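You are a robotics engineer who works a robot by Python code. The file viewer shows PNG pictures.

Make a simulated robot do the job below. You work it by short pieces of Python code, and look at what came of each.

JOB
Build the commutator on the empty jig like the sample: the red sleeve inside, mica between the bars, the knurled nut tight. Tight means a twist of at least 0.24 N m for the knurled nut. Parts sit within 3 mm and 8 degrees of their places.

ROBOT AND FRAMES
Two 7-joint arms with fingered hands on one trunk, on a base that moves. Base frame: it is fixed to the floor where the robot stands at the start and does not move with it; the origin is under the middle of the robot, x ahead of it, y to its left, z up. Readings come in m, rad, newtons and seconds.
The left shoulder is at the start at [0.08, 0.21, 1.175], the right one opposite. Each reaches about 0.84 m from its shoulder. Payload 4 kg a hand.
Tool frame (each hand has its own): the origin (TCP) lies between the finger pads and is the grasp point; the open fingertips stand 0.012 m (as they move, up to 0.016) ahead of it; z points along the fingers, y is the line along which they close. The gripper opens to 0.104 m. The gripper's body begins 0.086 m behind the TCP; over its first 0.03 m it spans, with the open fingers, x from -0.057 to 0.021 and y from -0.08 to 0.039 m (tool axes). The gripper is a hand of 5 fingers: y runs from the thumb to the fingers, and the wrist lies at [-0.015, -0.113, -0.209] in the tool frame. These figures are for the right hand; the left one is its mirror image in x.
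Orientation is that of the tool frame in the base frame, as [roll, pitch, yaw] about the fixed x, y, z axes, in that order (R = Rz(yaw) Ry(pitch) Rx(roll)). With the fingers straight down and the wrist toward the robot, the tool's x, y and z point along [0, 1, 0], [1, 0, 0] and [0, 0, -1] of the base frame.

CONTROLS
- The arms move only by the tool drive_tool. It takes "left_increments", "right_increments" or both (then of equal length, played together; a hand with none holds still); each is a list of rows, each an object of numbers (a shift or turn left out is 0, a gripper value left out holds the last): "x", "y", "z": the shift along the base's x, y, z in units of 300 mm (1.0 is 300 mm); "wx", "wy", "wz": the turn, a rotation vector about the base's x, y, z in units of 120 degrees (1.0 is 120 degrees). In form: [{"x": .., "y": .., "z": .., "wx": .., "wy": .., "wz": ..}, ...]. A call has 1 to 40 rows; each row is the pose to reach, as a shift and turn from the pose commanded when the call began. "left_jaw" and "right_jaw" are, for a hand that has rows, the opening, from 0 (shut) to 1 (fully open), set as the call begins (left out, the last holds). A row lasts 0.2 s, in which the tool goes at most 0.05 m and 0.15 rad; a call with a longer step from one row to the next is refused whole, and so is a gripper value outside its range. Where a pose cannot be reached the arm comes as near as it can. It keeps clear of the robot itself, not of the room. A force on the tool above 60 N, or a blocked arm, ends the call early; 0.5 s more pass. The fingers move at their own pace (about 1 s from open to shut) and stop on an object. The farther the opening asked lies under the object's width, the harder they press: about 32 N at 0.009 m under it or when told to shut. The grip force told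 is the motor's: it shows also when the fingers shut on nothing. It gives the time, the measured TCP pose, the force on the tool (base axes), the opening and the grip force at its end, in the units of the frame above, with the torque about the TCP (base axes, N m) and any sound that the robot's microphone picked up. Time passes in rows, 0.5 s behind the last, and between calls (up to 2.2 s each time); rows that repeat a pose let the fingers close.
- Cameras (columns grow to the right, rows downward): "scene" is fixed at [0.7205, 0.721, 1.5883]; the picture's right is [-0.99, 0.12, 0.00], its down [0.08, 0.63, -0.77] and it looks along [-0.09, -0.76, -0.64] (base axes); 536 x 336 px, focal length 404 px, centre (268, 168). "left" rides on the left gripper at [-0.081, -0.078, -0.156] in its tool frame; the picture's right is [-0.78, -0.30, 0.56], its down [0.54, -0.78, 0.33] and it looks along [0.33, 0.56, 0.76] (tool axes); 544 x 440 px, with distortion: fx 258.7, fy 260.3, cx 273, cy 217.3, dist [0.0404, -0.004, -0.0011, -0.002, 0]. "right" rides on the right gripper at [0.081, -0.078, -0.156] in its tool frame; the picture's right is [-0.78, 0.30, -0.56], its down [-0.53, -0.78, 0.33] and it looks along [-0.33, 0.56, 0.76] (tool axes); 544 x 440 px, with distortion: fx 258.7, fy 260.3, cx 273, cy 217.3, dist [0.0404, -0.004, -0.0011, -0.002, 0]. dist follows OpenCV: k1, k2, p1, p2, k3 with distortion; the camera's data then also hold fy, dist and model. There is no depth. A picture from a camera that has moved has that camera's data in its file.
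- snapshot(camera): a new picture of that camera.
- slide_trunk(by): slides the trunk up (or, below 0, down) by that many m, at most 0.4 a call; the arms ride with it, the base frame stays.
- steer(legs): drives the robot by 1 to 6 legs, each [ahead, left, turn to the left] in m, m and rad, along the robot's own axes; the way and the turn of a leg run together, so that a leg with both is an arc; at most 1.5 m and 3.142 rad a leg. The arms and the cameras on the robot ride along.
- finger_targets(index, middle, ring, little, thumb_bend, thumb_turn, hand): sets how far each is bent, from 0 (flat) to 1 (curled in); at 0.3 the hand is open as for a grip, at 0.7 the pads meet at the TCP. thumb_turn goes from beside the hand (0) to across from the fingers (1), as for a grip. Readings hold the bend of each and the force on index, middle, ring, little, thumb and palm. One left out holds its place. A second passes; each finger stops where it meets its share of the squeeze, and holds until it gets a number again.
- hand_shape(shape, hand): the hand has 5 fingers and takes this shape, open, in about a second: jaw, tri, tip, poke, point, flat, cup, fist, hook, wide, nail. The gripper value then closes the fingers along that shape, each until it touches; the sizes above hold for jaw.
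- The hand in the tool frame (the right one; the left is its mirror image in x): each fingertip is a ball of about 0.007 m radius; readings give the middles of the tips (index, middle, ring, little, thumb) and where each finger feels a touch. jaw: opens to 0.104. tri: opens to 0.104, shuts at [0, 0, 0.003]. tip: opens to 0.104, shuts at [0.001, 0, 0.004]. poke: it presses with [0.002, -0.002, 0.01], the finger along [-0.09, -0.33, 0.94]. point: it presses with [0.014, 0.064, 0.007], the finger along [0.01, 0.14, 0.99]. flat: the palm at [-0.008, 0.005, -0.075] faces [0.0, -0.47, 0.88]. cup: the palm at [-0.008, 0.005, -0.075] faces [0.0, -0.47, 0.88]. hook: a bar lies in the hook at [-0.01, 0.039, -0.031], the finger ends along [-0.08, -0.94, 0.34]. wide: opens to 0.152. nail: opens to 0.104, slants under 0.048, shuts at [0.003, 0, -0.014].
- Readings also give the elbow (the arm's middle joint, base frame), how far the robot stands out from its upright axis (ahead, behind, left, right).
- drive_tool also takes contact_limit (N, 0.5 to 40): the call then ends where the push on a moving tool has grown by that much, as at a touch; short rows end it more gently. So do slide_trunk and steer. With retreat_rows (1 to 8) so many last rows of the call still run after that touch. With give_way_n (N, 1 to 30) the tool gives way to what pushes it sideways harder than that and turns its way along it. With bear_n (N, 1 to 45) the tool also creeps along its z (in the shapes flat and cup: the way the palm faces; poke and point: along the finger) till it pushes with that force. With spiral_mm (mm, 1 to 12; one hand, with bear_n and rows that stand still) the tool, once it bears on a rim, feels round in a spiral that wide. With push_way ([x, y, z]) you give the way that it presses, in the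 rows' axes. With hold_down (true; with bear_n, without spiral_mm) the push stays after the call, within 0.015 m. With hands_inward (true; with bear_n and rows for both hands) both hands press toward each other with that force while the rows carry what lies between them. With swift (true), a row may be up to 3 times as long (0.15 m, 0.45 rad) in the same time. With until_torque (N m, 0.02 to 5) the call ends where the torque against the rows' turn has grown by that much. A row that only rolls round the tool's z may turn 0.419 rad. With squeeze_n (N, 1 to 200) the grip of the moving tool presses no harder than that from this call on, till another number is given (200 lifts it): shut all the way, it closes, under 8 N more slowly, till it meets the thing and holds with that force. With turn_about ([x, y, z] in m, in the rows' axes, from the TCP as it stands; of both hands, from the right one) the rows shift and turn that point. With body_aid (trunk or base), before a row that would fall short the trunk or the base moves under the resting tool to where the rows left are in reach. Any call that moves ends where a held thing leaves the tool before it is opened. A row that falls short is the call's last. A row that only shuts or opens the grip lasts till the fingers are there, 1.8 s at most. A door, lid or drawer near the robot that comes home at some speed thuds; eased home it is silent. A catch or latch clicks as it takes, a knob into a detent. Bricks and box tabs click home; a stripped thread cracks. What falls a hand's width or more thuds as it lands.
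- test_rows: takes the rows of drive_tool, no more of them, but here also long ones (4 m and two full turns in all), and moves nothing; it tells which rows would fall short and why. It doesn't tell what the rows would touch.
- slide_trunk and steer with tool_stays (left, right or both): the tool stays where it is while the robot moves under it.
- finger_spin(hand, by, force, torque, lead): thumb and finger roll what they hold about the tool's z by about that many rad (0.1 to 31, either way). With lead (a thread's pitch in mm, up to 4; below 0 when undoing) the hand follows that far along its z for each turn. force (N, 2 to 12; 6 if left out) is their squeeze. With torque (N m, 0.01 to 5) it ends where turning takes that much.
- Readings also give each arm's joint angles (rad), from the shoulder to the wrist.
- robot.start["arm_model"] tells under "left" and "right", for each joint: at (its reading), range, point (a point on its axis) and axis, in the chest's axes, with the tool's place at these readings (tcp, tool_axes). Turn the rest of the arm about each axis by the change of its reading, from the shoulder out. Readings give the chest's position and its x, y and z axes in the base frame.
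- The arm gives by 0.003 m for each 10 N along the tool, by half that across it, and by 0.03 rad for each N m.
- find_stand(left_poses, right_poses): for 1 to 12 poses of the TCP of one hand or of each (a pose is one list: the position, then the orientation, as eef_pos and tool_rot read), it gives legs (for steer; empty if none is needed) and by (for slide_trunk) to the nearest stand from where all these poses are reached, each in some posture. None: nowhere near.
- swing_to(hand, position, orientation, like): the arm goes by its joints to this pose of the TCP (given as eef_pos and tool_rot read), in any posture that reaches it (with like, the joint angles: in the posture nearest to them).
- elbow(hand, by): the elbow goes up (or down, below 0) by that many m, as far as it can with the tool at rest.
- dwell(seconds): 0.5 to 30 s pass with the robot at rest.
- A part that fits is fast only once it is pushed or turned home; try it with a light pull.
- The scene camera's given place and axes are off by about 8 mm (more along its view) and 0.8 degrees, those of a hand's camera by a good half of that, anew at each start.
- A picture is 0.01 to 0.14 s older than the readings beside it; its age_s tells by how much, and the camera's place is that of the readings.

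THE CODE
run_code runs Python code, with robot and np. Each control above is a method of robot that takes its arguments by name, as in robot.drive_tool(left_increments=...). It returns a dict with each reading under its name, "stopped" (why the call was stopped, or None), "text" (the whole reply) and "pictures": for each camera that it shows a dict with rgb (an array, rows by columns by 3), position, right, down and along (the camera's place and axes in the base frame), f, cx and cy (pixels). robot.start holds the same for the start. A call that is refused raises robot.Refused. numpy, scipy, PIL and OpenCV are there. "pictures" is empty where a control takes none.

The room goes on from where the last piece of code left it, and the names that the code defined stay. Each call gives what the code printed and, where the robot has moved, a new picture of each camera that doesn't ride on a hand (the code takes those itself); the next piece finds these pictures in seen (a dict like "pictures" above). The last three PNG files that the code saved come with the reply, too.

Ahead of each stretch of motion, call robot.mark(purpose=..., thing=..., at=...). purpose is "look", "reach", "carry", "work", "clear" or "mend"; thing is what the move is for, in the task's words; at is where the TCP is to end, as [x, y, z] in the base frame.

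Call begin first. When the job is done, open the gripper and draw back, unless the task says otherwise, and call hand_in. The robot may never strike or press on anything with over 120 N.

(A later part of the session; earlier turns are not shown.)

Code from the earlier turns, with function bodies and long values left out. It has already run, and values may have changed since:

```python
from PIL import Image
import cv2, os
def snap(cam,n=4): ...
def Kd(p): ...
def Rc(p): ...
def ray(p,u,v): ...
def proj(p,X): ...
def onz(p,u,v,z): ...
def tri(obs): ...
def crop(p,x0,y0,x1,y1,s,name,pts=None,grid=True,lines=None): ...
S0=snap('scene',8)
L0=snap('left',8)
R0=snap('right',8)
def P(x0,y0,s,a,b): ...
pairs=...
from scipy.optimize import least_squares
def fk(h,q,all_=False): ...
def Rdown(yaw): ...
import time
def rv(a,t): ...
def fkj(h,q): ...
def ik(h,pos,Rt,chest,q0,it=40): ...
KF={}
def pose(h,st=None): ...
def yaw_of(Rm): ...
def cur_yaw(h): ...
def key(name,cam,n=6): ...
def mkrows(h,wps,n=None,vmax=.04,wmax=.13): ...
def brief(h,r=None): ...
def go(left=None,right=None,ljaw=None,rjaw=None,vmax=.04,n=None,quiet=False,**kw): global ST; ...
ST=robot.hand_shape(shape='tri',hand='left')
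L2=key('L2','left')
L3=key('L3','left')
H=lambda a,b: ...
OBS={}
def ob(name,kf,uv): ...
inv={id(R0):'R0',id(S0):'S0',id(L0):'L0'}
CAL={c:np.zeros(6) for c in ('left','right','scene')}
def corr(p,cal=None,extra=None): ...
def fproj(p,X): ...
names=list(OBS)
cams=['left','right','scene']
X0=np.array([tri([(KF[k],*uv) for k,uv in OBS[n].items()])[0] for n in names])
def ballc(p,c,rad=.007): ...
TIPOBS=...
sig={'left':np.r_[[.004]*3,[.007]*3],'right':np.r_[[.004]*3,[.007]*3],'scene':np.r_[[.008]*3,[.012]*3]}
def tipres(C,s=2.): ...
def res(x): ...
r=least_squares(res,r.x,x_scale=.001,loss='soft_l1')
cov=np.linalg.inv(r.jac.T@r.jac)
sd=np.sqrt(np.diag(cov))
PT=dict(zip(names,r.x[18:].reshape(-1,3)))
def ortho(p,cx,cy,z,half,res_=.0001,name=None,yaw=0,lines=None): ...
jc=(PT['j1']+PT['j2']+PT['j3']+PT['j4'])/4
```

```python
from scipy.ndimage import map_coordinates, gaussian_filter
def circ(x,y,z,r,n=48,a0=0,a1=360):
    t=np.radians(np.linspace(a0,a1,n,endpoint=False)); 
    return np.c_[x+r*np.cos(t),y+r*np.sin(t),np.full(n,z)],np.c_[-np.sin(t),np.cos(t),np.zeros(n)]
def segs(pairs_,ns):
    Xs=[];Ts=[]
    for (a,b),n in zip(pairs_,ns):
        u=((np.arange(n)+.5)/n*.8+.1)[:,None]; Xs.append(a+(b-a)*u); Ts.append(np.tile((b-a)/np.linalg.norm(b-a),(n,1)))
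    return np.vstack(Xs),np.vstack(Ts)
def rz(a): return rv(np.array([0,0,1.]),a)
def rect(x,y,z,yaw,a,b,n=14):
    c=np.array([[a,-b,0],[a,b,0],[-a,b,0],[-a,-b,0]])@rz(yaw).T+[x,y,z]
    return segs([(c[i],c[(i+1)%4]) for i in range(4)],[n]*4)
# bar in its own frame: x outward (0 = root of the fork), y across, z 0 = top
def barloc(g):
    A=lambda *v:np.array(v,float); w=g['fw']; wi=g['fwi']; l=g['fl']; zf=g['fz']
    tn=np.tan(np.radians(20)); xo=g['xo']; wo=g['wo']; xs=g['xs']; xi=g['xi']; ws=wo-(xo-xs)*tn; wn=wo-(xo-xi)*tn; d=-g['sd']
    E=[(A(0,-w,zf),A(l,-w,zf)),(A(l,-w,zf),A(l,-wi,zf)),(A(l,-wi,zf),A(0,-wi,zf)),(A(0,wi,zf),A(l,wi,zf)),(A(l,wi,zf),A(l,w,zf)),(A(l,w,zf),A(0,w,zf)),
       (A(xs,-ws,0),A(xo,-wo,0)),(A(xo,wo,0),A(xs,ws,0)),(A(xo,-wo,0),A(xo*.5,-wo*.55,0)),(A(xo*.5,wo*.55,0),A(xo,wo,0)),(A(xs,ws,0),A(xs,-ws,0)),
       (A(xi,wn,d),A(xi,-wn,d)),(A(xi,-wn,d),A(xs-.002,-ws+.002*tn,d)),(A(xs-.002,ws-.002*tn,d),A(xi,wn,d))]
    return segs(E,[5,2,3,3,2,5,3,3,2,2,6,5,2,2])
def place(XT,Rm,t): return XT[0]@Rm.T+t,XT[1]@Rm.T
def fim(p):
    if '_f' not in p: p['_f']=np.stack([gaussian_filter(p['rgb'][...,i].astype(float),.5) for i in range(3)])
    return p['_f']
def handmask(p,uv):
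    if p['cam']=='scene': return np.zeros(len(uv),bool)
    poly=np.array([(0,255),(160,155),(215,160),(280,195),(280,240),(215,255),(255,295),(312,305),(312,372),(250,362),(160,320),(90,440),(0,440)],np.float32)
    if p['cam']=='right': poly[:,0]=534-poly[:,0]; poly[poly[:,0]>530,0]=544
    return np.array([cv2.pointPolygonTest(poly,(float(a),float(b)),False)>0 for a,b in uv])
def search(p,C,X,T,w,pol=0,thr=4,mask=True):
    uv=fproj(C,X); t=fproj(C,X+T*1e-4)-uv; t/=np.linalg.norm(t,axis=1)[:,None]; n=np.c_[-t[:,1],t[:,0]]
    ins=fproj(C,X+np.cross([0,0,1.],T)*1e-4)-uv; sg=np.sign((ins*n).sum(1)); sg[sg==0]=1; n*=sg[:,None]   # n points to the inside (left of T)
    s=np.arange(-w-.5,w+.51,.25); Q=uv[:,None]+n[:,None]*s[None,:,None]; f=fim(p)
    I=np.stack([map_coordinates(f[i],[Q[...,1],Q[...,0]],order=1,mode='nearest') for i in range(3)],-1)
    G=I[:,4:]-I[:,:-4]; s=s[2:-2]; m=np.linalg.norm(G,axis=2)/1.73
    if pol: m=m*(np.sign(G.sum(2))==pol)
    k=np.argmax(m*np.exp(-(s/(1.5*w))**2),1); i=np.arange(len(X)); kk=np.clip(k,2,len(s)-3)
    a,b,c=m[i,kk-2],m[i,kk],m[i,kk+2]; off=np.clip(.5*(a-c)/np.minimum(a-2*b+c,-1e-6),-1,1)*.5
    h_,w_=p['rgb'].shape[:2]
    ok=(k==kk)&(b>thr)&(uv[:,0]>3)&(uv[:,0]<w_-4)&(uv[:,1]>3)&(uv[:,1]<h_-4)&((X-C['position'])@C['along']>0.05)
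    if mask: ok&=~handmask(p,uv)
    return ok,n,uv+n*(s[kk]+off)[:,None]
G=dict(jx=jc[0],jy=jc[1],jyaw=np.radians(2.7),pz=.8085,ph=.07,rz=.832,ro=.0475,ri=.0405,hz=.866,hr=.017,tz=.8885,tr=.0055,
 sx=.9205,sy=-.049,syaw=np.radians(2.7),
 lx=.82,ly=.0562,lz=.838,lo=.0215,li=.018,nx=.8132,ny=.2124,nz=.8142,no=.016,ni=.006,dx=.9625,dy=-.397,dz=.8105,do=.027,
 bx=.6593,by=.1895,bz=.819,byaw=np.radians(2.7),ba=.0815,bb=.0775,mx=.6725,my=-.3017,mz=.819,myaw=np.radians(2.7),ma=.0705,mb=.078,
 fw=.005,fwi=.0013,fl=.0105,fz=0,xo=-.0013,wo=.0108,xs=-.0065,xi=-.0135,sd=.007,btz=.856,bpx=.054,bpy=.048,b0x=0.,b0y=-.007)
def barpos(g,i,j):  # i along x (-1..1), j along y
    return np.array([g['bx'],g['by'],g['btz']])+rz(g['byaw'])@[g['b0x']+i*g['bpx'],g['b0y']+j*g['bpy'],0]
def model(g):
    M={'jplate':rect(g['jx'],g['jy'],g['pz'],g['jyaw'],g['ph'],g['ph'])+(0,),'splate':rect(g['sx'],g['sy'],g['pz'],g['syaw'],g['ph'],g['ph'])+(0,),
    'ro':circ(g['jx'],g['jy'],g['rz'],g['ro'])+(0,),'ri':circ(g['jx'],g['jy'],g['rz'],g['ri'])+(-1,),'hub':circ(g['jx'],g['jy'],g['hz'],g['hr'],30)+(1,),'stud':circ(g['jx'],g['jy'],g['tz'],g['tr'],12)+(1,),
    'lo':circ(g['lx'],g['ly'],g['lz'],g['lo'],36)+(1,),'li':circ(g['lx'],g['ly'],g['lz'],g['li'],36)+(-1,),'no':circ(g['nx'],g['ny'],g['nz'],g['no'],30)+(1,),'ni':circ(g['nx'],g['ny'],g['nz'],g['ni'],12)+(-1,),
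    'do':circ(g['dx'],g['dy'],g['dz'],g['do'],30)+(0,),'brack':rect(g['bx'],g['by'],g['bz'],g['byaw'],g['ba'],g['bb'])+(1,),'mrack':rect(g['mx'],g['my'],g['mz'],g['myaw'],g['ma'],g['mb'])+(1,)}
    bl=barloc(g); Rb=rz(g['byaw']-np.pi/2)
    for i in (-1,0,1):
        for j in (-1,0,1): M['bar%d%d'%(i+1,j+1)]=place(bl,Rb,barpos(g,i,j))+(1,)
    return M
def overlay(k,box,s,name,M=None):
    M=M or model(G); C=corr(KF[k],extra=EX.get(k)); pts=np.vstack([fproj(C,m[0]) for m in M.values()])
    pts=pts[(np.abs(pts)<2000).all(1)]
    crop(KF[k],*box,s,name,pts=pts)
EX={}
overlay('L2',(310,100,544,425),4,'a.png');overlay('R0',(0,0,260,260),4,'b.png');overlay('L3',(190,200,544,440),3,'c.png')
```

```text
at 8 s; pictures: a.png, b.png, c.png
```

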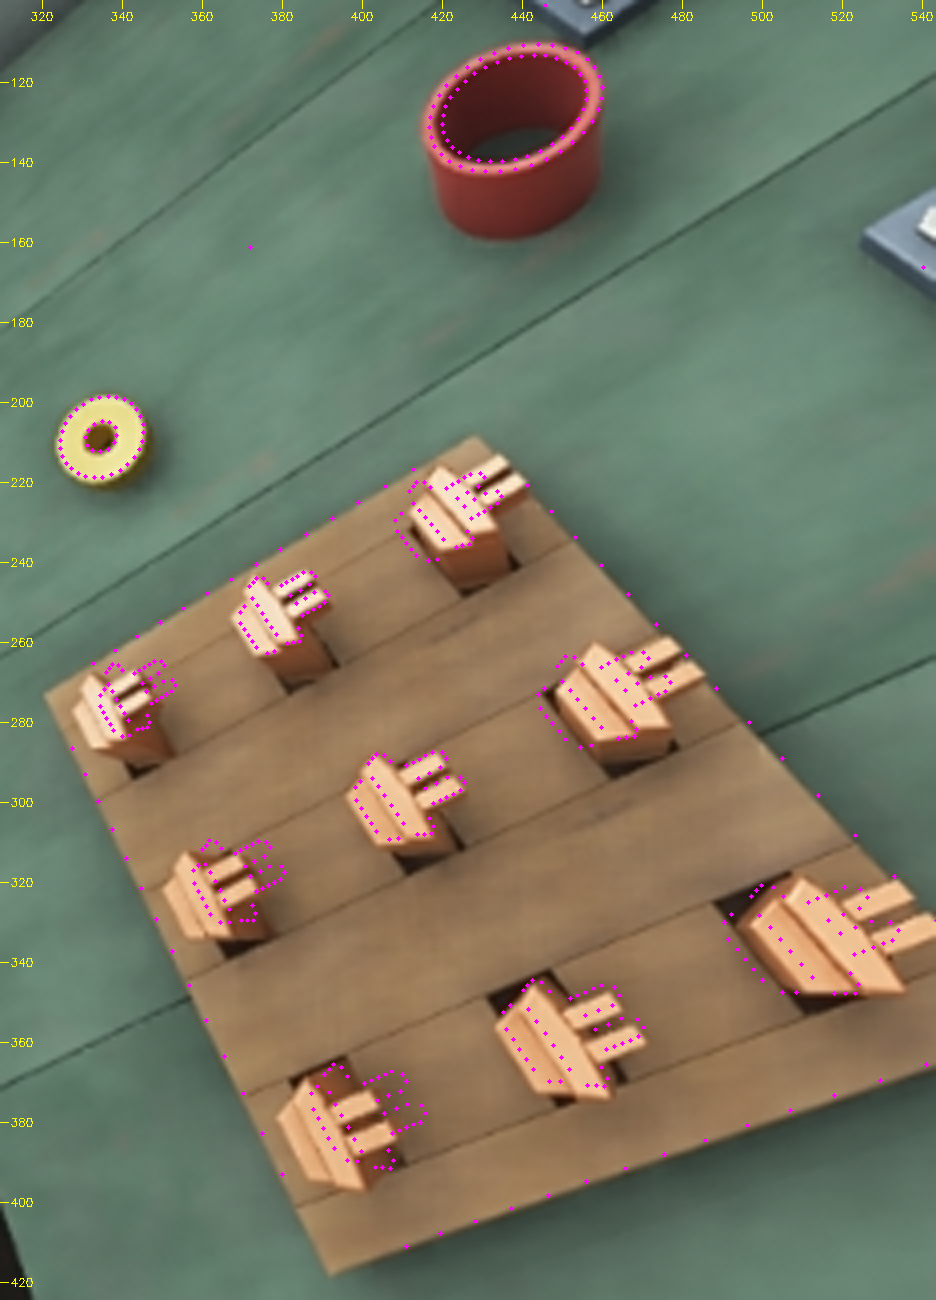

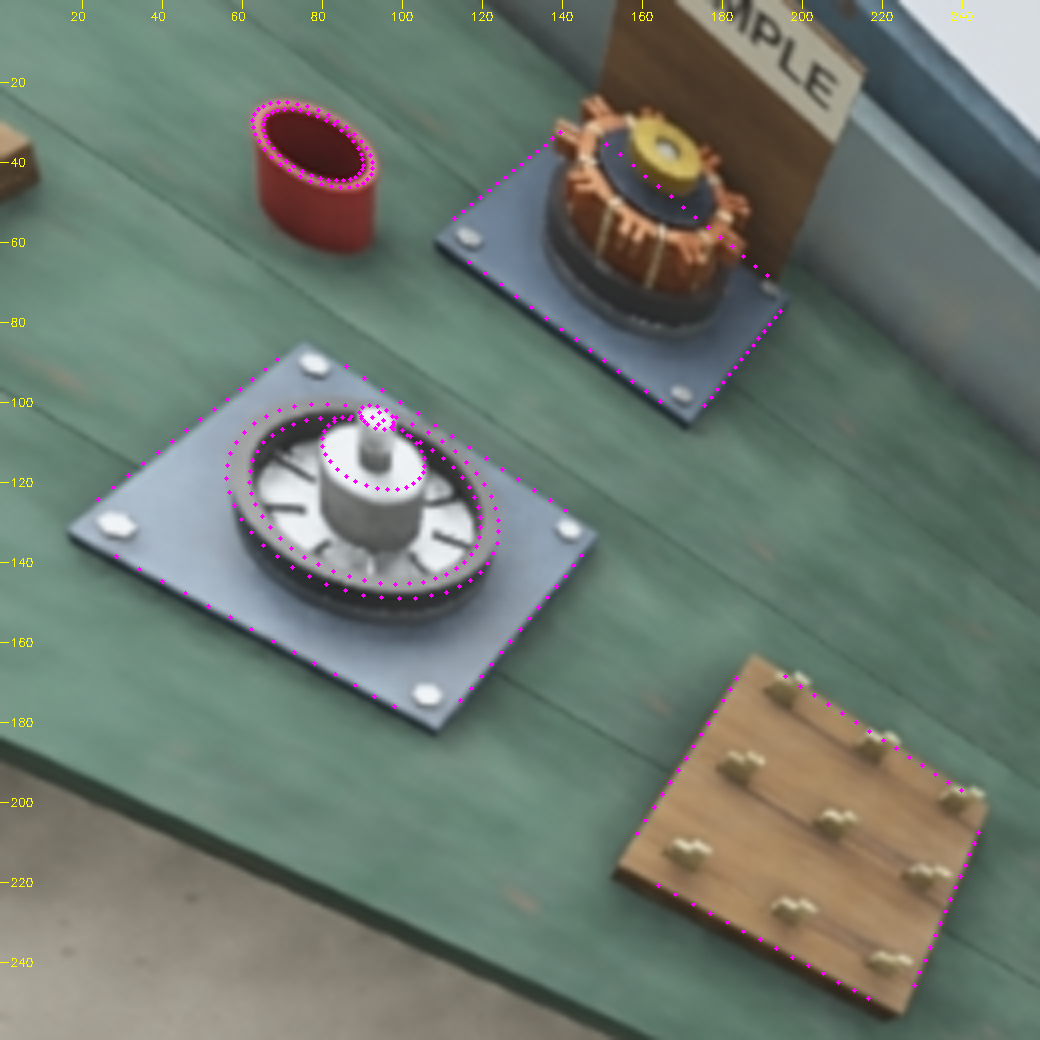

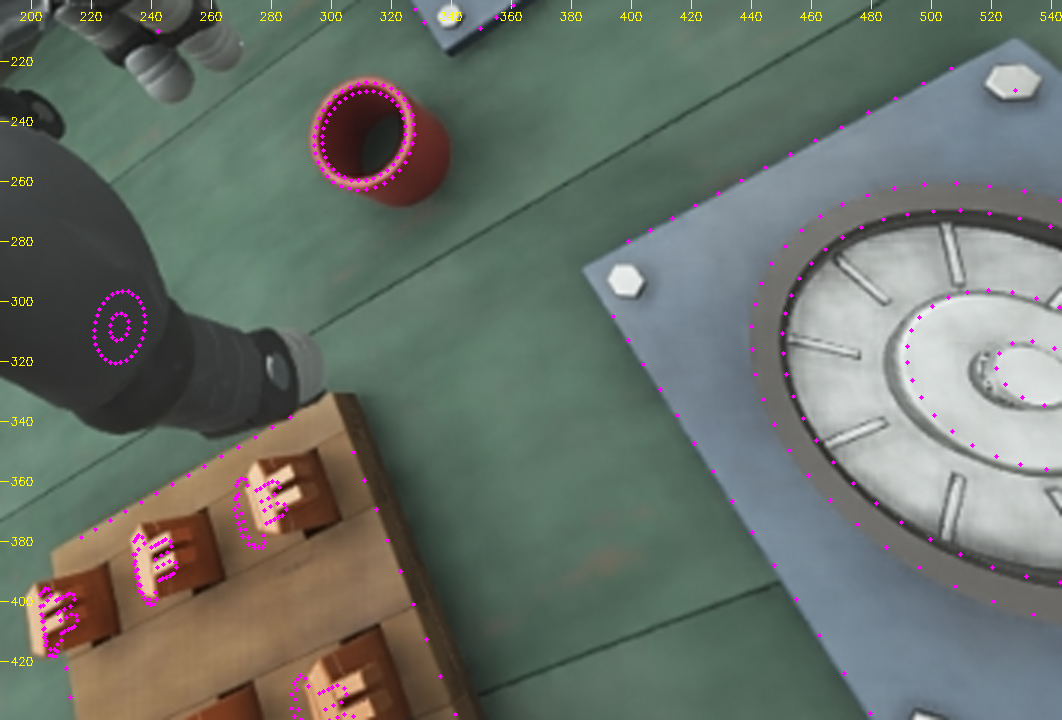

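```python
G['bpy']=.0545
VIS={'L0':['splate','lo','li','no','ni','brack']+['bar%d%d'%(i,j) for i in range(3) for j in range(3)],
'L1':['no','ni','brack','bar22'],'L2':['splate','jplate','lo','li','no','ni','brack']+['bar%d%d'%(i,j) for i in range(3) for j in range(3)],
'L3':['splate','jplate','lo','li','ro','ri','hub','stud','brack','bar20','bar21','bar22','bar10'],
'R0':['splate','jplate','lo','li','ro','ri','hub','stud','mrack','do'],'R1':['splate','jplate','mrack','do'],
'S0':['splate','jplate','lo','li','ro','ri','hub','stud','mrack','do','no','brack']}
def vis_filter(name,C,X,T):
    ok=np.ones(len(X),bool)
    if name.startswith('bar'):
        out=T[0]; v=C['position']-X[-1]
        if (v@out)/v[2]>.25: ok[-9:]=False
    return ok
def fit(free,frames,ws=(2.5,1.5,1.2),cal=('left','right','scene'),exs=(.0004,.0012),tips=2.,show=True,modelf=None,prior=None,sc=.25):
    modelf=modelf or model
    nf=len(free); g0=dict(G)
    for w in ws:
        M=modelf(G); obs=[]
        for k in frames:
            C=corr(KF[k],extra=EX.get(k))
            for nme in VIS[k]:
                X,T,pol=M[nme]; ok,n,q=search(KF[k],C,X,T,w,pol,mask=not nme.startswith('h_')); ok&=vis_filter(nme,C,X,T)
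                if ok.sum()>2: obs.append((k,nme,ok,n[ok],q[ok]))
        exf=[k for k in frames if KF[k]['cam']!='scene'] if exs else []
        def unpack(x):
            g=dict(G); g.update(zip(free,x[:nf])); cl=dict(CAL); cl.update({c:x[nf+6*i:nf+6*i+6] for i,c in enumerate(cal)})
            o=nf+6*len(cal); ex=dict(EX); ex.update({k:x[o+6*i:o+6*i+6] for i,k in enumerate(exf)}); return g,cl,ex
        byk={k:[o for o in obs if o[0]==k] for k in frames}; byk={k:v for k,v in byk.items() if v}
        NQ={k:(np.vstack([o[3] for o in v]),np.vstack([o[4] for o in v])) for k,v in byk.items()}
        cache={}
        def f(x,raw=False):
            g,cl,ex=unpack(x); kk=x[:nf].tobytes()
            if kk not in cache:
                M=modelf(g); cache[kk]={k:np.vstack([M[o[1]][0][o[2]] for o in v]) for k,v in byk.items()}
            XX=cache[kk]; out=[]
            for k in byk:
                C=corr(KF[k],cl[KF[k]['cam']],ex.get(k)); out.append(((fproj(C,XX[k])-NQ[k][1])*NQ[k][0]).sum(1))
            if raw: return dict(zip(byk,out))
            e=np.concatenate(out)/sc; e=np.sign(e)*np.sqrt(np.log1p(e*e))*.5
            pr=[cl[c]/sig[c] for c in cal]+[ex[k]/np.repeat(exs,3) for k in exf]+[(x[:nf]-[g0[n] for n in free])/[(prior or {}).get(n,.1 if 'yaw' in n else .005) for n in free]]
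            if tips and cal: pr+=tipres({k:corr(KF[k],cl[KF[k]['cam']]) for k in set(t[0] for t in TIPOBS)},tips)
            return np.concatenate([e]+pr)
        x0=np.concatenate([[G[n] for n in free]]+[CAL[c] for c in cal]+[EX.get(k,np.zeros(6)) for k in exf])
        r=least_squares(f,x0,x_scale=.001,max_nfev=12,diff_step=None)
        g,cl,ex=unpack(r.x); G.update(g); CAL.update(cl); EX.update(ex)
    sd=np.sqrt(np.diag(np.linalg.inv(r.jac.T@r.jac)))
    if show:
        print(' '.join('%s=%.2f(%.2f)'%((n,np.degrees(G[n]),np.degrees(s)) if 'yaw' in n else (n,G[n]*1000,s*1000)) for n,s in zip(free,sd)))
        for i,c in enumerate(cal): print(c,CAL[c]*1000,sd[nf+6*i:nf+6*i+6]*1000)
        for k,e in f(r.x,True).items(): print(k,len(e),'mad %.2f'%np.median(np.abs(e)),np.round(EX.get(k,np.zeros(6))*1000,2))
    return r
t0=time.time()
r=fit(list(G),list(VIS)); print(time.time()-t0)
overlay('L2',(310,100,544,425),4,'a.png');overlay('R0',(0,0,260,260),4,'b.png');overlay('L3',(190,200,544,440),3,'c.png')
```

```text
jx=680.98(0.66) jy=-59.29(0.61) jyaw=2.67(0.15) pz=808.14(1.00) ph=69.58(0.11) rz=838.49(1.00) ro=47.01(0.12) ri=40.21(0.11) hz=860.22(1.09) hr=17.31(0.10) tz=888.92(1.05) tr=5.06(0.12) sx=920.80(0.85) sy=-48.05(0.67) syaw=2.87(0.15) lx=821.39(0.74) ly=56.99(0.65) lz=838.76(0.96) lo=22.36(0.08) li=18.80(0.08) nx=813.36(0.78) ny=213.03(0.69) nz=814.57(1.04) no=16.82(0.10) ni=5.91(0.16) dx=962.59(1.23) dy=-397.39(1.05) dz=809.85(1.44) do=28.61(0.30) bx=659.64(0.69) by=189.94(0.67) bz=818.85(0.98) byaw=2.61(0.08) ba=81.56(0.12) bb=77.48(0.11) mx=671.72(0.78) my=-300.08(0.68) mz=820.84(1.17) myaw=2.62(0.16) ma=70.85(0.17) mb=77.63(0.19) fw=5.00(0.04) fwi=1.27(0.05) fl=9.81(0.61) fz=0.75(0.18) xo=-2.28(0.79) wo=10.95(0.09) xs=-7.39(0.61) xi=-15.07(0.61) sd=7.44(0.28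) btz=856.12(0.94) bpx=55.02(0.07) bpy=54.97(0.07) b0x=0.05(0.11) b0y=-7.63(0.62)
left [ 5.7627  0.0985 -2.5032 -0.037   5.8452 -6.2606] [0.5996 0.5772 0.9534 1.4183 1.3295 1.1904]
right [  2.6921   2.2813   3.2748  -7.9634   1.937  -10.9475] [0.8092 0.8058 1.1007 1.7652 1.9385 1.5972]
scene [ 4.9468  2.0121  3.2497 -4.2658 13.6657  8.4105] [2.1583 2.3979 1.4792 2.0887 1.9505 1.6447]
L0 548 mad 0.14 [ 0.11  0.06 -0.23  1.04  1.01 -0.56]
L1 102 mad 0.10 [-0.09  0.16  0.02 -0.47 -0.47  0.47]
L2 567 mad 0.12 [ 0.1  -0.52  0.29  0.79 -0.06 -0.42]
L3 334 mad 0.14 [-0.18  0.19 -0.1  -1.14 -0.54  0.34]
R0 371 mad 0.14 [-0.14 -0.01 -0.15  0.04 -0.8   0.32]
R1 114 mad 0.09 [ 0.07  0.12  0.17 -0.44  0.7  -0.58]
S0 435 mad 0.18 [0. 0. 0. 0. 0. 0.]
22.81689453125
at 8 s; pictures: a.png, b.png, c.png
```

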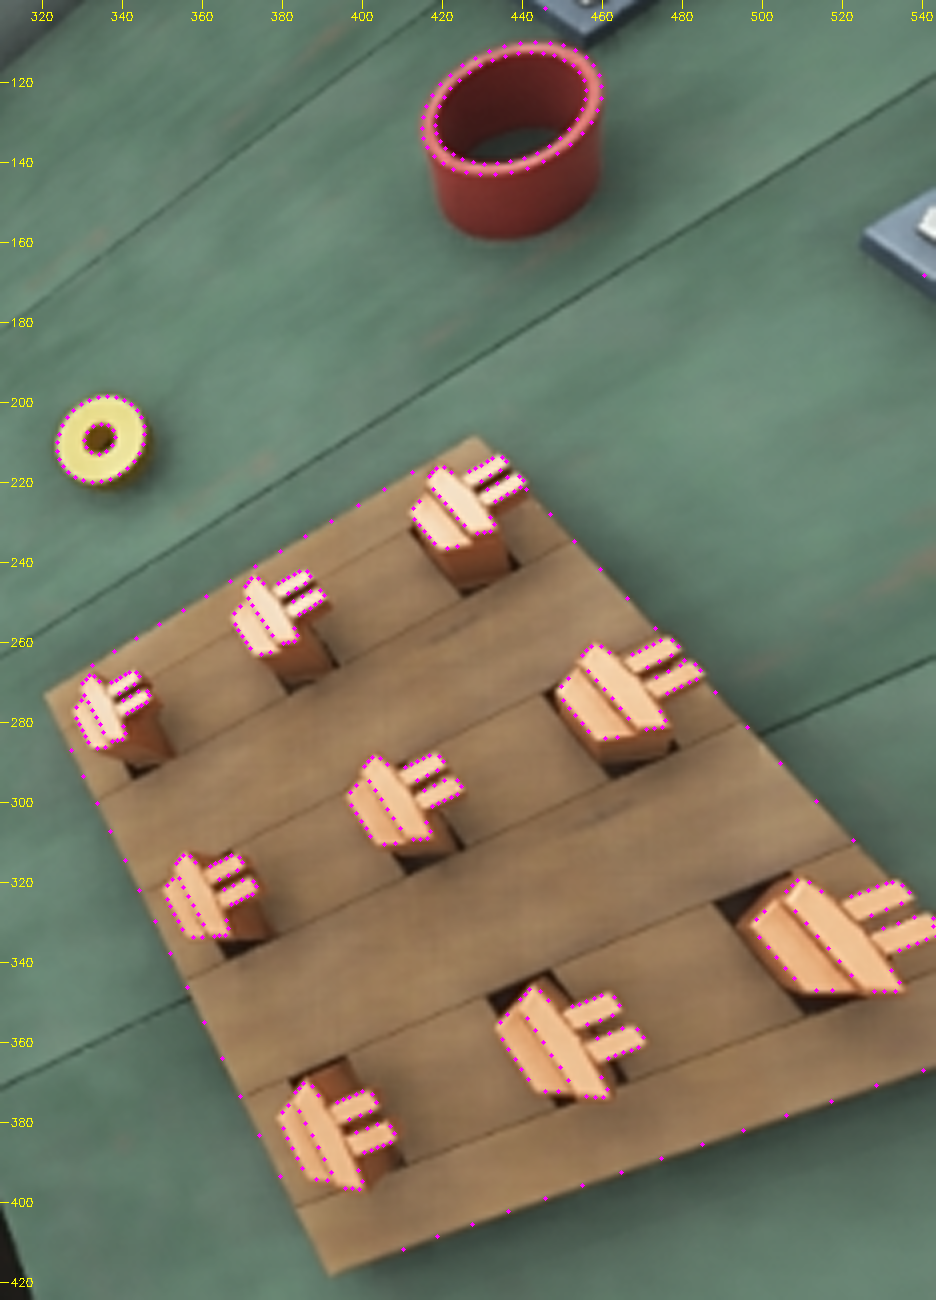

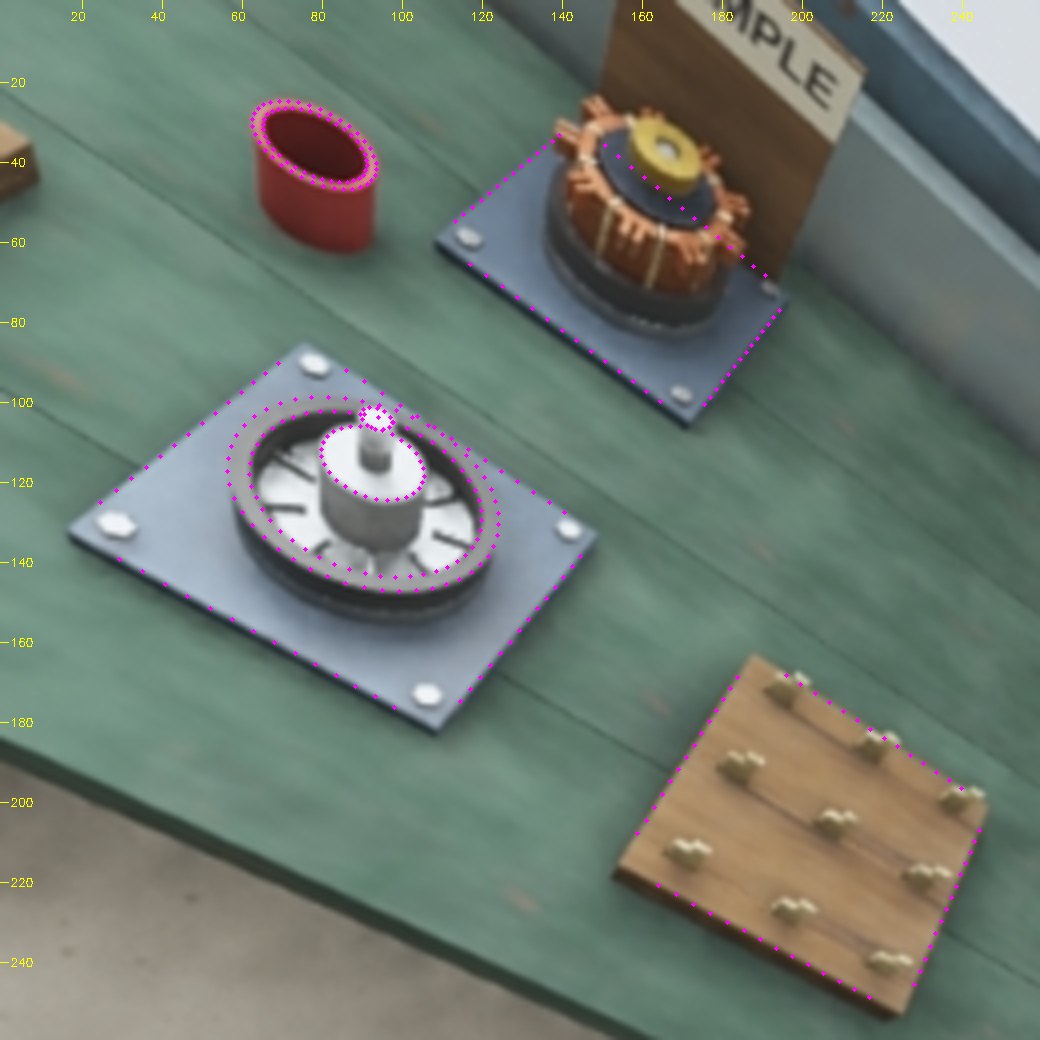

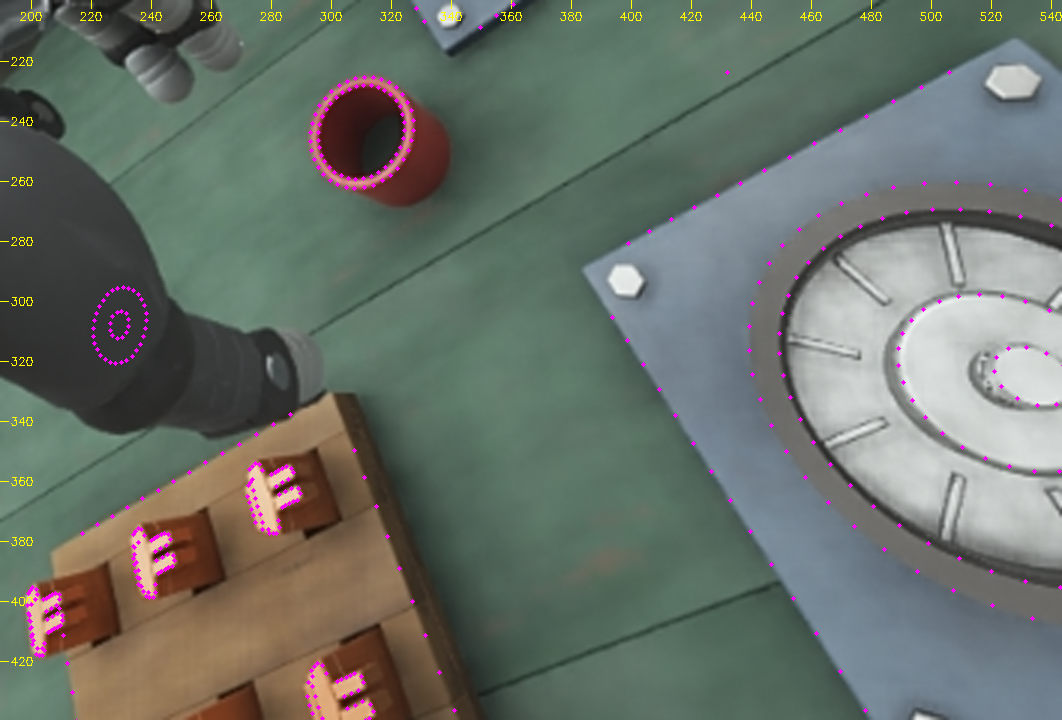

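```python
def grip(h,jaw,n=1,quiet=False,**kw):
    global ST
    ST=robot.drive_tool(**{h+'_increments':[dict(x=0)]*n,h+'_jaw':jaw},**kw)
    if not quiet: brief(h)
    return ST
lp=np.array([G['lx'],G['ly'],.832])
robot.mark(purpose='reach',thing='red sleeve',at=lp.tolist())
go(left=[(lp+[-.003,0,.04],0),(lp,0)],vmax=.03)
L4=key('L4','left')
grip('left',0,squeeze_n=12); print(ST['left_fingertips'])
L5=key('L5','left')
overlay('L4',(180,150,400,370),4,'a.png');overlay('L5',(180,150,400,370),4,'b.png')
```

```text
l t 9.6 p [0.8203 0.0557 0.8325] yaw 0.2 tz [-0.0026 -0.003 ] F [-0.3, 0.2, -0.4] M [0.02, 0.0, 0.0] op 0.0713 gf 0.0 ff [0.1, 0.0, 0.0, 0.0, 0.0, 0.1] q [ 0.57  1.02 -1.52  1.57  0.47 -1.26  1.05] stop None
   > left joints allow a turn about the tool's z of: [2.618, -2.443]
l t 12.8 p [0.8203 0.0555 0.833 ] yaw 0.2 tz [-0.0006 -0.003 ] F [-0.3, 0.2, -0.5] M [-0.01, -0.02, -0.01] op 0.0001 gf 12.0 ff [0.0, 0.0, 0.0, 0.1, 0.0, 0.0] q [ 0.57  1.02 -1.52  1.58  0.48 -1.26  1.05] stop None
   > left_mean force: [0.06, 0.11, 0.24]
   > right_mean force: [0.21, -0.01, 0.21]
   > left joints allow a turn about the tool's z of: [2.618, -2.443]
[[-0.0076, 0.0022, 0.0028], [0.0078, 0.0031, 0.0023], [0.0253, -0.0069, -0.0565], [0.0355, -0.0078, -0.063], [-0.0004, -0.0063, 0.0023]]
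at 13 s; pictures: scene, a.png, b.png
```

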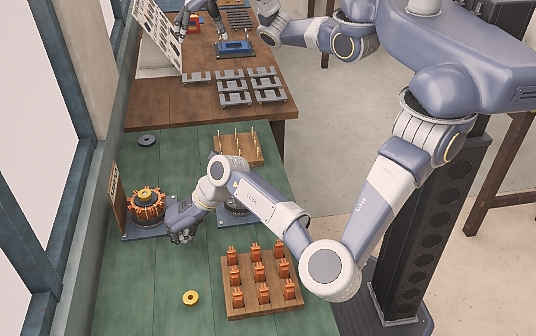

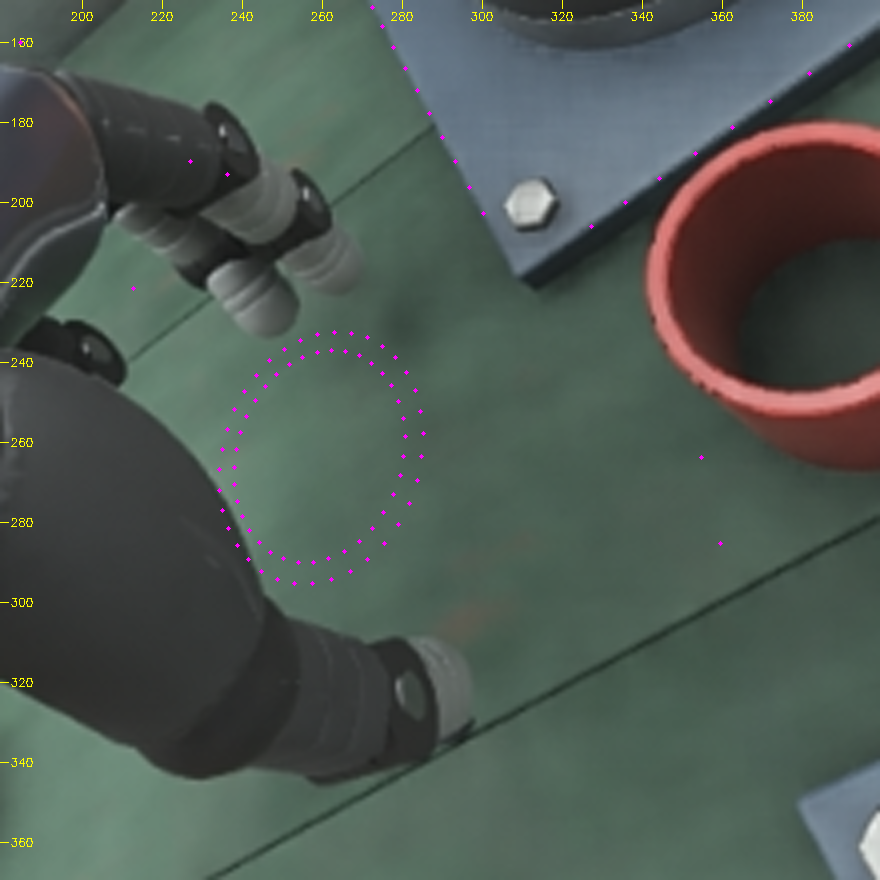

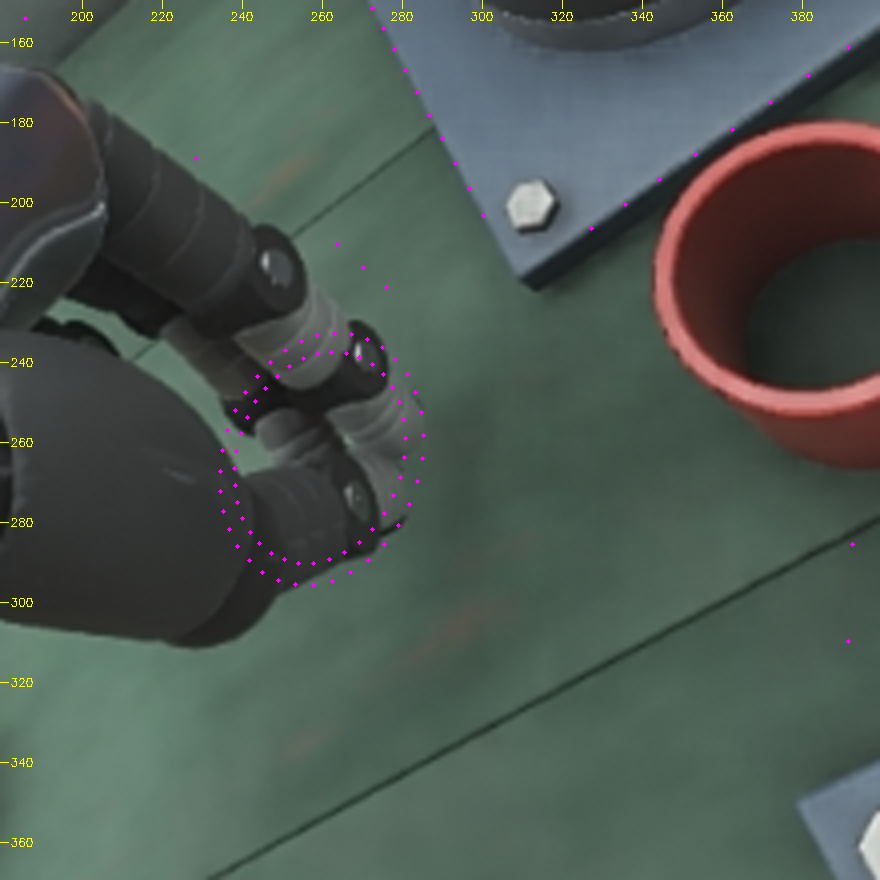

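```python
L6=key('L6','left'); R2=key('R2','right'); S2=key('S2','scene')
overlay('L6',(0,0,544,440),2,'a.png');overlay('R2',(0,0,272,300),3,'b.png');crop(S2,110,150,320,330,5,'c.png')
print(ST['text'])
```

```text
t: 12.8
left_eef_pos: [0.8203, 0.0555, 0.833]
left_tool_rot: [-3.141, 0.003, 1.574]
left_ft_force: [-0.3, 0.2, -0.5]
left_mean force: [0.06, 0.11, 0.24]
left_torque: [-0.01, -0.02, -0.01]
left_opening: 0.0001
left_grasp_force: 12.0
left_shape: tri
left_bend: [0.71, 0.71, 0.96, 0.97, 0.71, 1.0]
left_finger forces: [0.0, 0.0, 0.0, 0.1, 0.0, 0.0]
left_fingertips: [[-0.0076, 0.0022, 0.0028], [0.0078, 0.0031, 0.0023], [0.0253, -0.0069, -0.0565], [0.0355, -0.0078, -0.063], [-0.0004, -0.0063, 0.0023]]
left_joint angles: [0.567, 1.025, -1.52, 1.576, 0.475, -1.262, 1.052]
left_elbow: [0.5505, 0.3286, 1.0185]
right_eef_pos: [0.7428, -0.3452, 1.1625]
right_tool_rot: [-3.139, 0.001, 1.58]
right_ft_force: [-0.6, 0.1, -1.1]
right_mean force: [0.21, -0.01, 0.21]
right_torque: [0.02, 0.0, 0.01]
right_opening: 0.1034
right_grasp_force: 0.1
right_shape: jaw
right_bend: [0.3, 0.3, 0.3, 0.3, 0.3, 0.97]
right_finger forces: [0.1, 0.0, 0.0, 0.0, 0.0, 0.0]
right_fingertips: [[0.0054, 0.0584, 0.0027], [-0.0111, 0.0593, 0.004], [-0.0287, 0.0587, -0.0005], [-0.0432, 0.0566, -0.0184], [-0.0001, -0.0591, 0.002]]
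right_joint angles: [0.93, 1.45, -0.585, 1.737, 1.127, -2.014, 0.431]
right_elbow: [0.5231, -0.4861, 1.1214]
left joints allow a turn about the tool's z of: [2.618, -2.443]
trunk travel left (down, up): [-0.55, 0.29]
robot x, y, heading: [0.2732, -0.0442, 0.009]
stands out: [0.598, 0.27, 0.436, 0.529]
chest position: [0.272, -0.0383, 1.1758]
chest axes: [[1.0, 0.0096, -0.0027], [-0.0096, 1.0, 0.0006], [0.0027, -0.0006, 1.0]]
at 13 s; pictures: a.png, b.png, c.png
```

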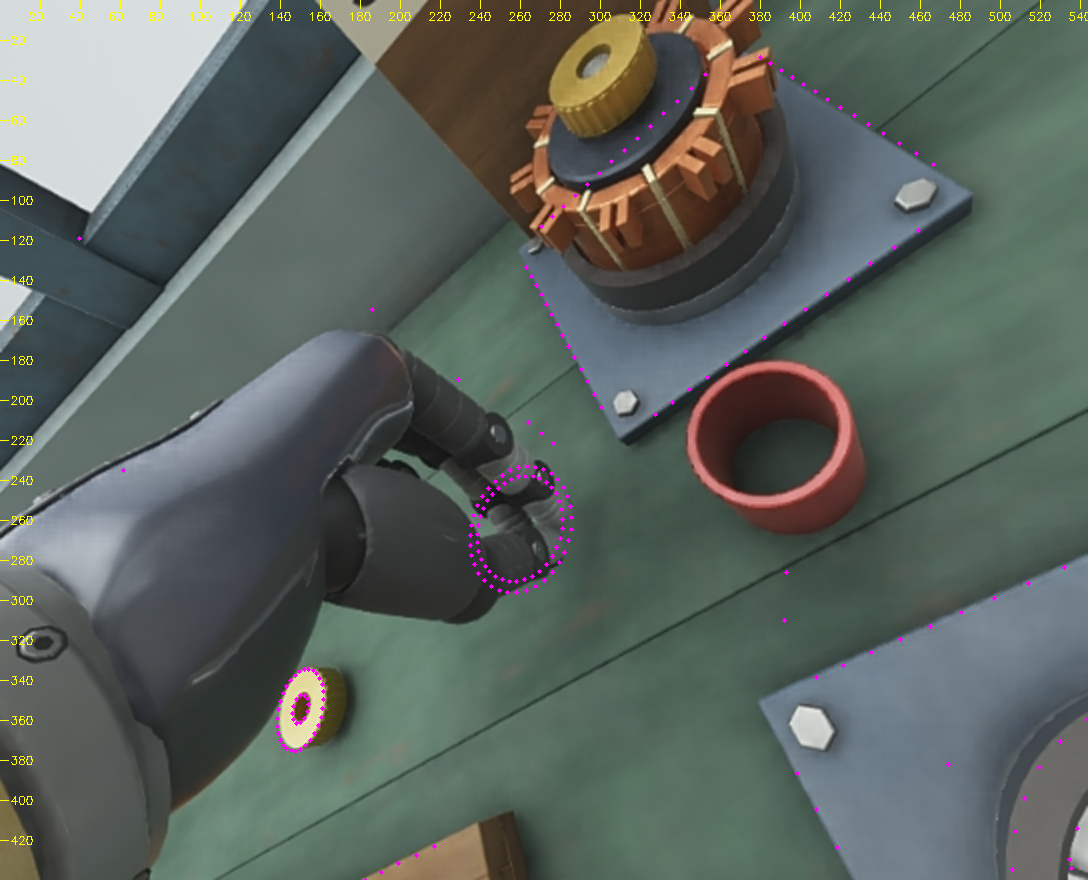

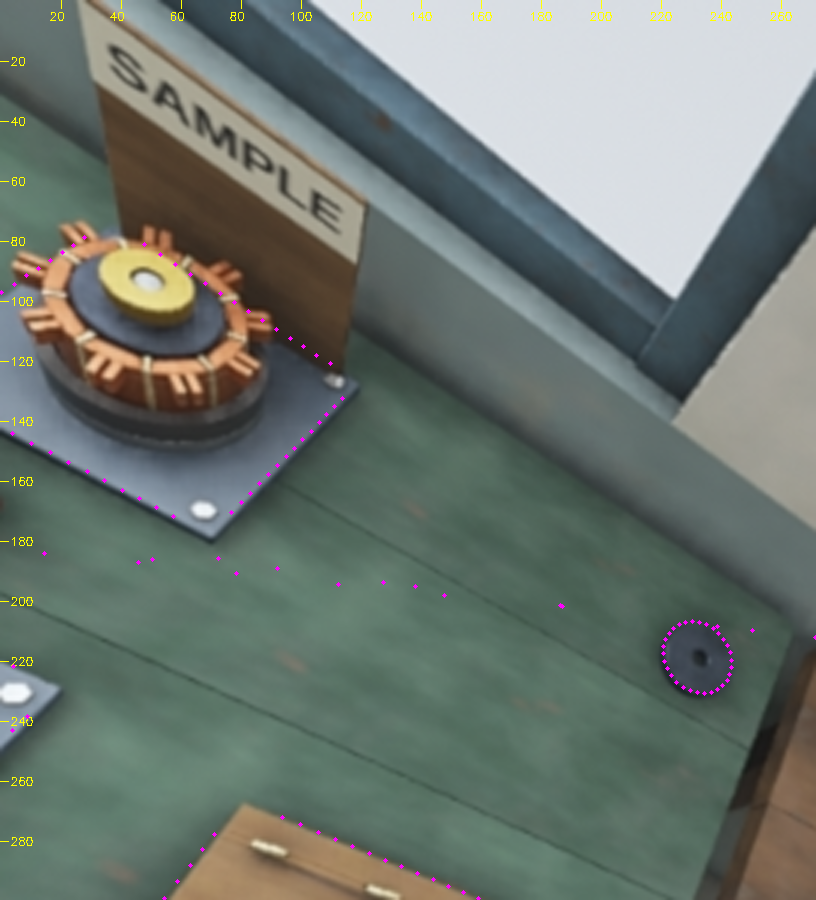

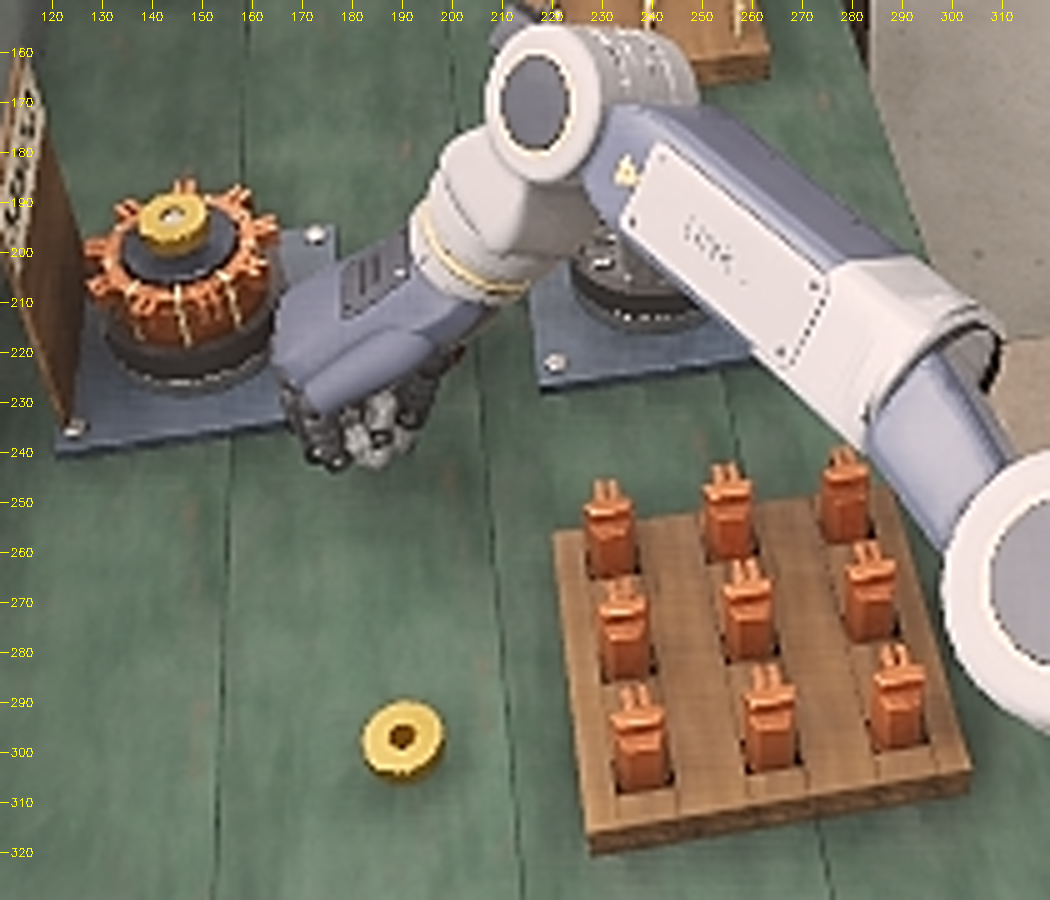

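```python
C=corr(S2); T,Rt=pose('left')
ls=[ballc(C,T+Rt@t) for t in np.array(ST['left_fingertips'])]
ls.append(fproj(C,circ(G['lx'],G['ly'],G['lz'],G['lo'])[0]))
crop(S2,155,205,215,260,16,'a.png',lines=ls)
for u,v in ((178,243),(174,242),(185,243)):
    o,d=ray(C,u,v)
    for xt in (.01,.027,.04):
        s=(T[1]+xt-o[1])/d[1]; print(u,v,xt,Rt.T@(o+s*d-T))
G0=dict(G)
c=onz(corr(L6),385,216,G['lz']); G['lx'],G['ly']=c[:2]
VIS['L6']=['lo','li']
r=fit(['lx','ly','lz'],['L6'],cal=(),exs=None,ws=(4,2,1.2))
overlay('L6',(250,0,490,280),4,'b.png')
```

```text
178 243 0.01 [0.01   0.0224 0.0116]
178 243 0.027 [ 0.0269  0.0191 -0.0083]
178 243 0.04 [ 0.0399  0.0167 -0.0235]
174 242 0.01 [0.0099 0.0312 0.0064]
174 242 0.027 [ 0.0269  0.0277 -0.0133]
174 242 0.04 [ 0.0398  0.025  -0.0284]
185 243 0.01 [0.01   0.0061 0.0142]
185 243 0.027 [ 0.027   0.0032 -0.0057]
185 243 0.04 [ 0.0399  0.0011 -0.021 ]
lx=806.28(0.21) ly=-29.18(0.10) lz=838.42(0.52)
L6 57 mad 0.38 [0. 0. 0. 0. 0. 0.]
at 13 s; pictures: a.png, b.png
```

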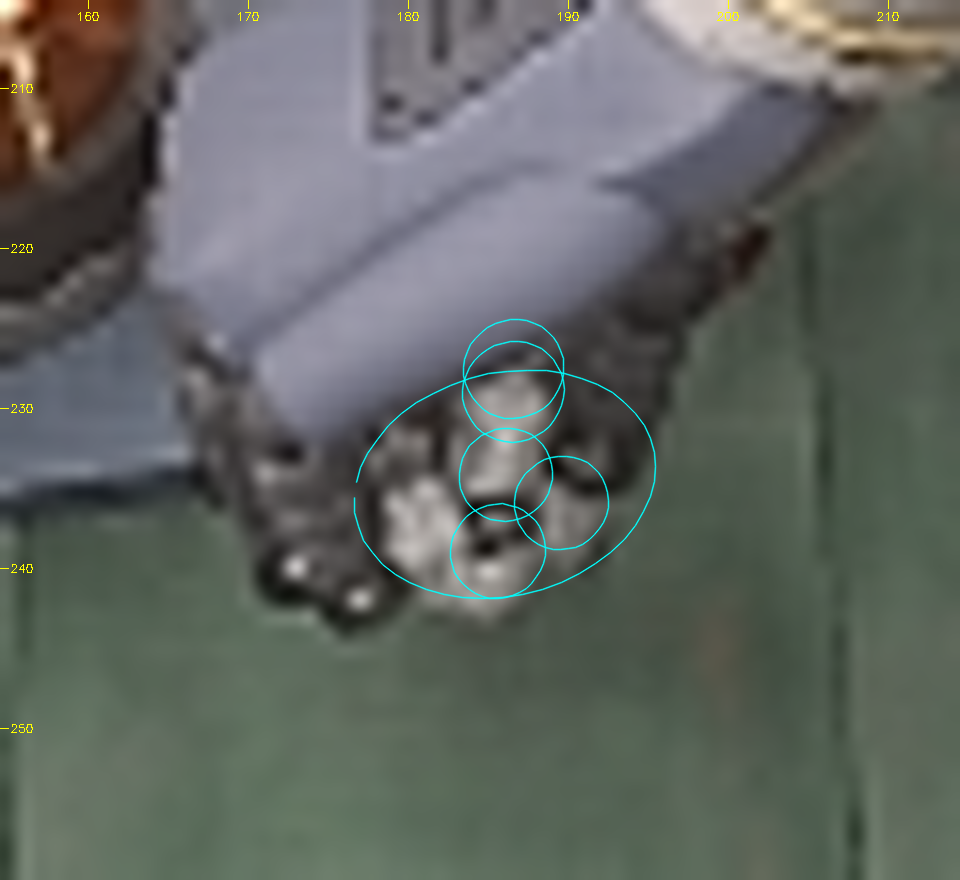

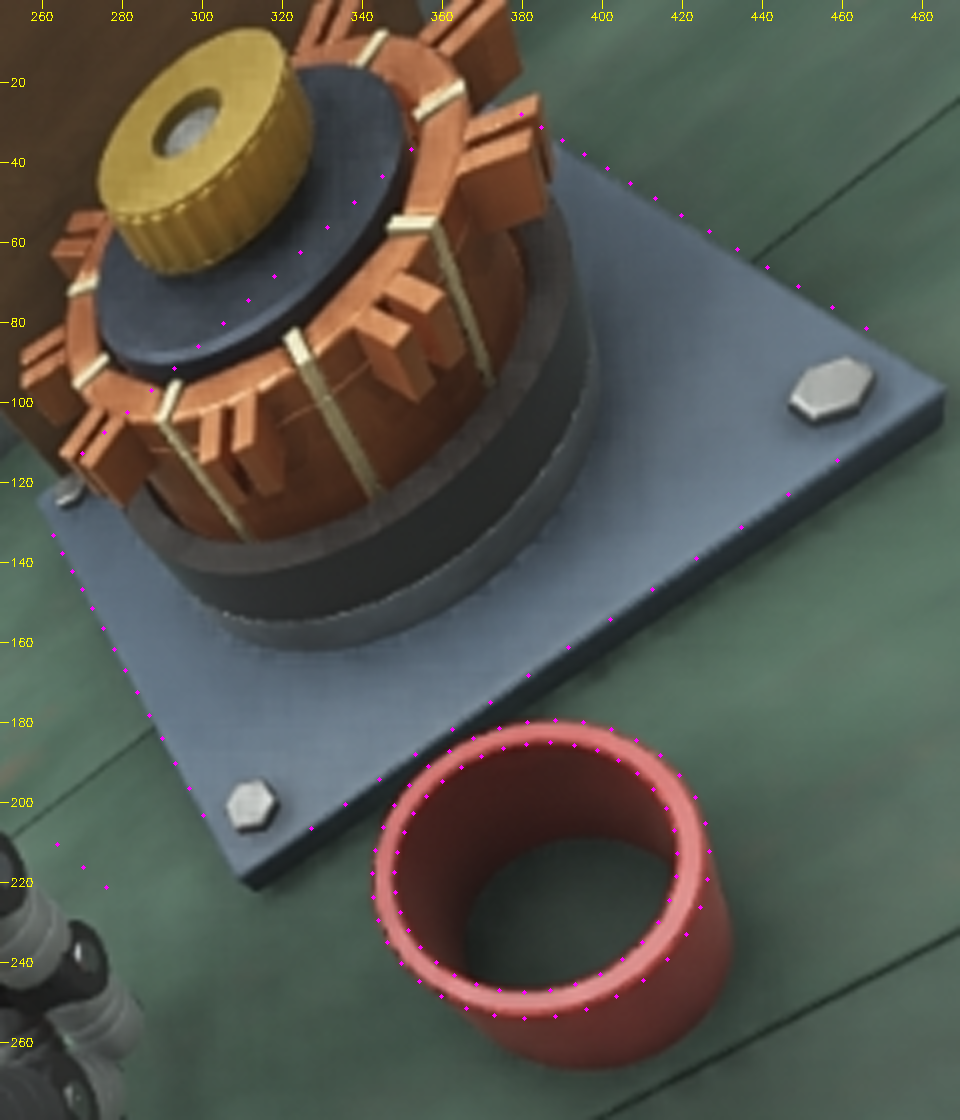

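```python
def toolray(p,u,v):
    o,d=ray(corr(p),u,v); return p['R'].T@(o-p['T']),p['R'].T@d
for nm,uv,xs in (('ringjoint',(202.5,236.5),(.016,.02,.024)),('indexPIP',(236.5,183),(-.016,-.018)),('indexDIP',(256,198.5),(-.014,-.016)),('thumbIP',(282,322),(-.008,-.01))):
    o,d=toolray(L4,*uv)
    for x in xs: print(nm,o+d*(x-o[0])/d[0])
crop(L4,150,150,310,350,6,'a.png'); crop(L6,150,150,310,350,6,'b.png')
print(robot.test_rows(left_increments=[dict(z=.1)])['text'])
```

```text
ringjoint [ 0.016   0.0209 -0.0414]
ringjoint [ 0.02    0.0248 -0.037 ]
ringjoint [ 0.024   0.0288 -0.0327]
indexPIP [-0.016   0.0507 -0.0329]
indexPIP [-0.018   0.0469 -0.0364]
indexDIP [-0.014  0.051 -0.007]
indexDIP [-0.016   0.0473 -0.0111]
thumbIP [-0.008  -0.0447 -0.0153]
thumbIP [-0.01   -0.0456 -0.0189]
every row is in reach
left fingertips at the last pose, as now bent (base frame): [[0.824, 0.05, 0.859], [0.825, 0.066, 0.859], [0.814, 0.083, 0.918], [0.813, 0.094, 0.925], [0.816, 0.058, 0.86]]
at 13 s; pictures: scene, a.png, b.png
```

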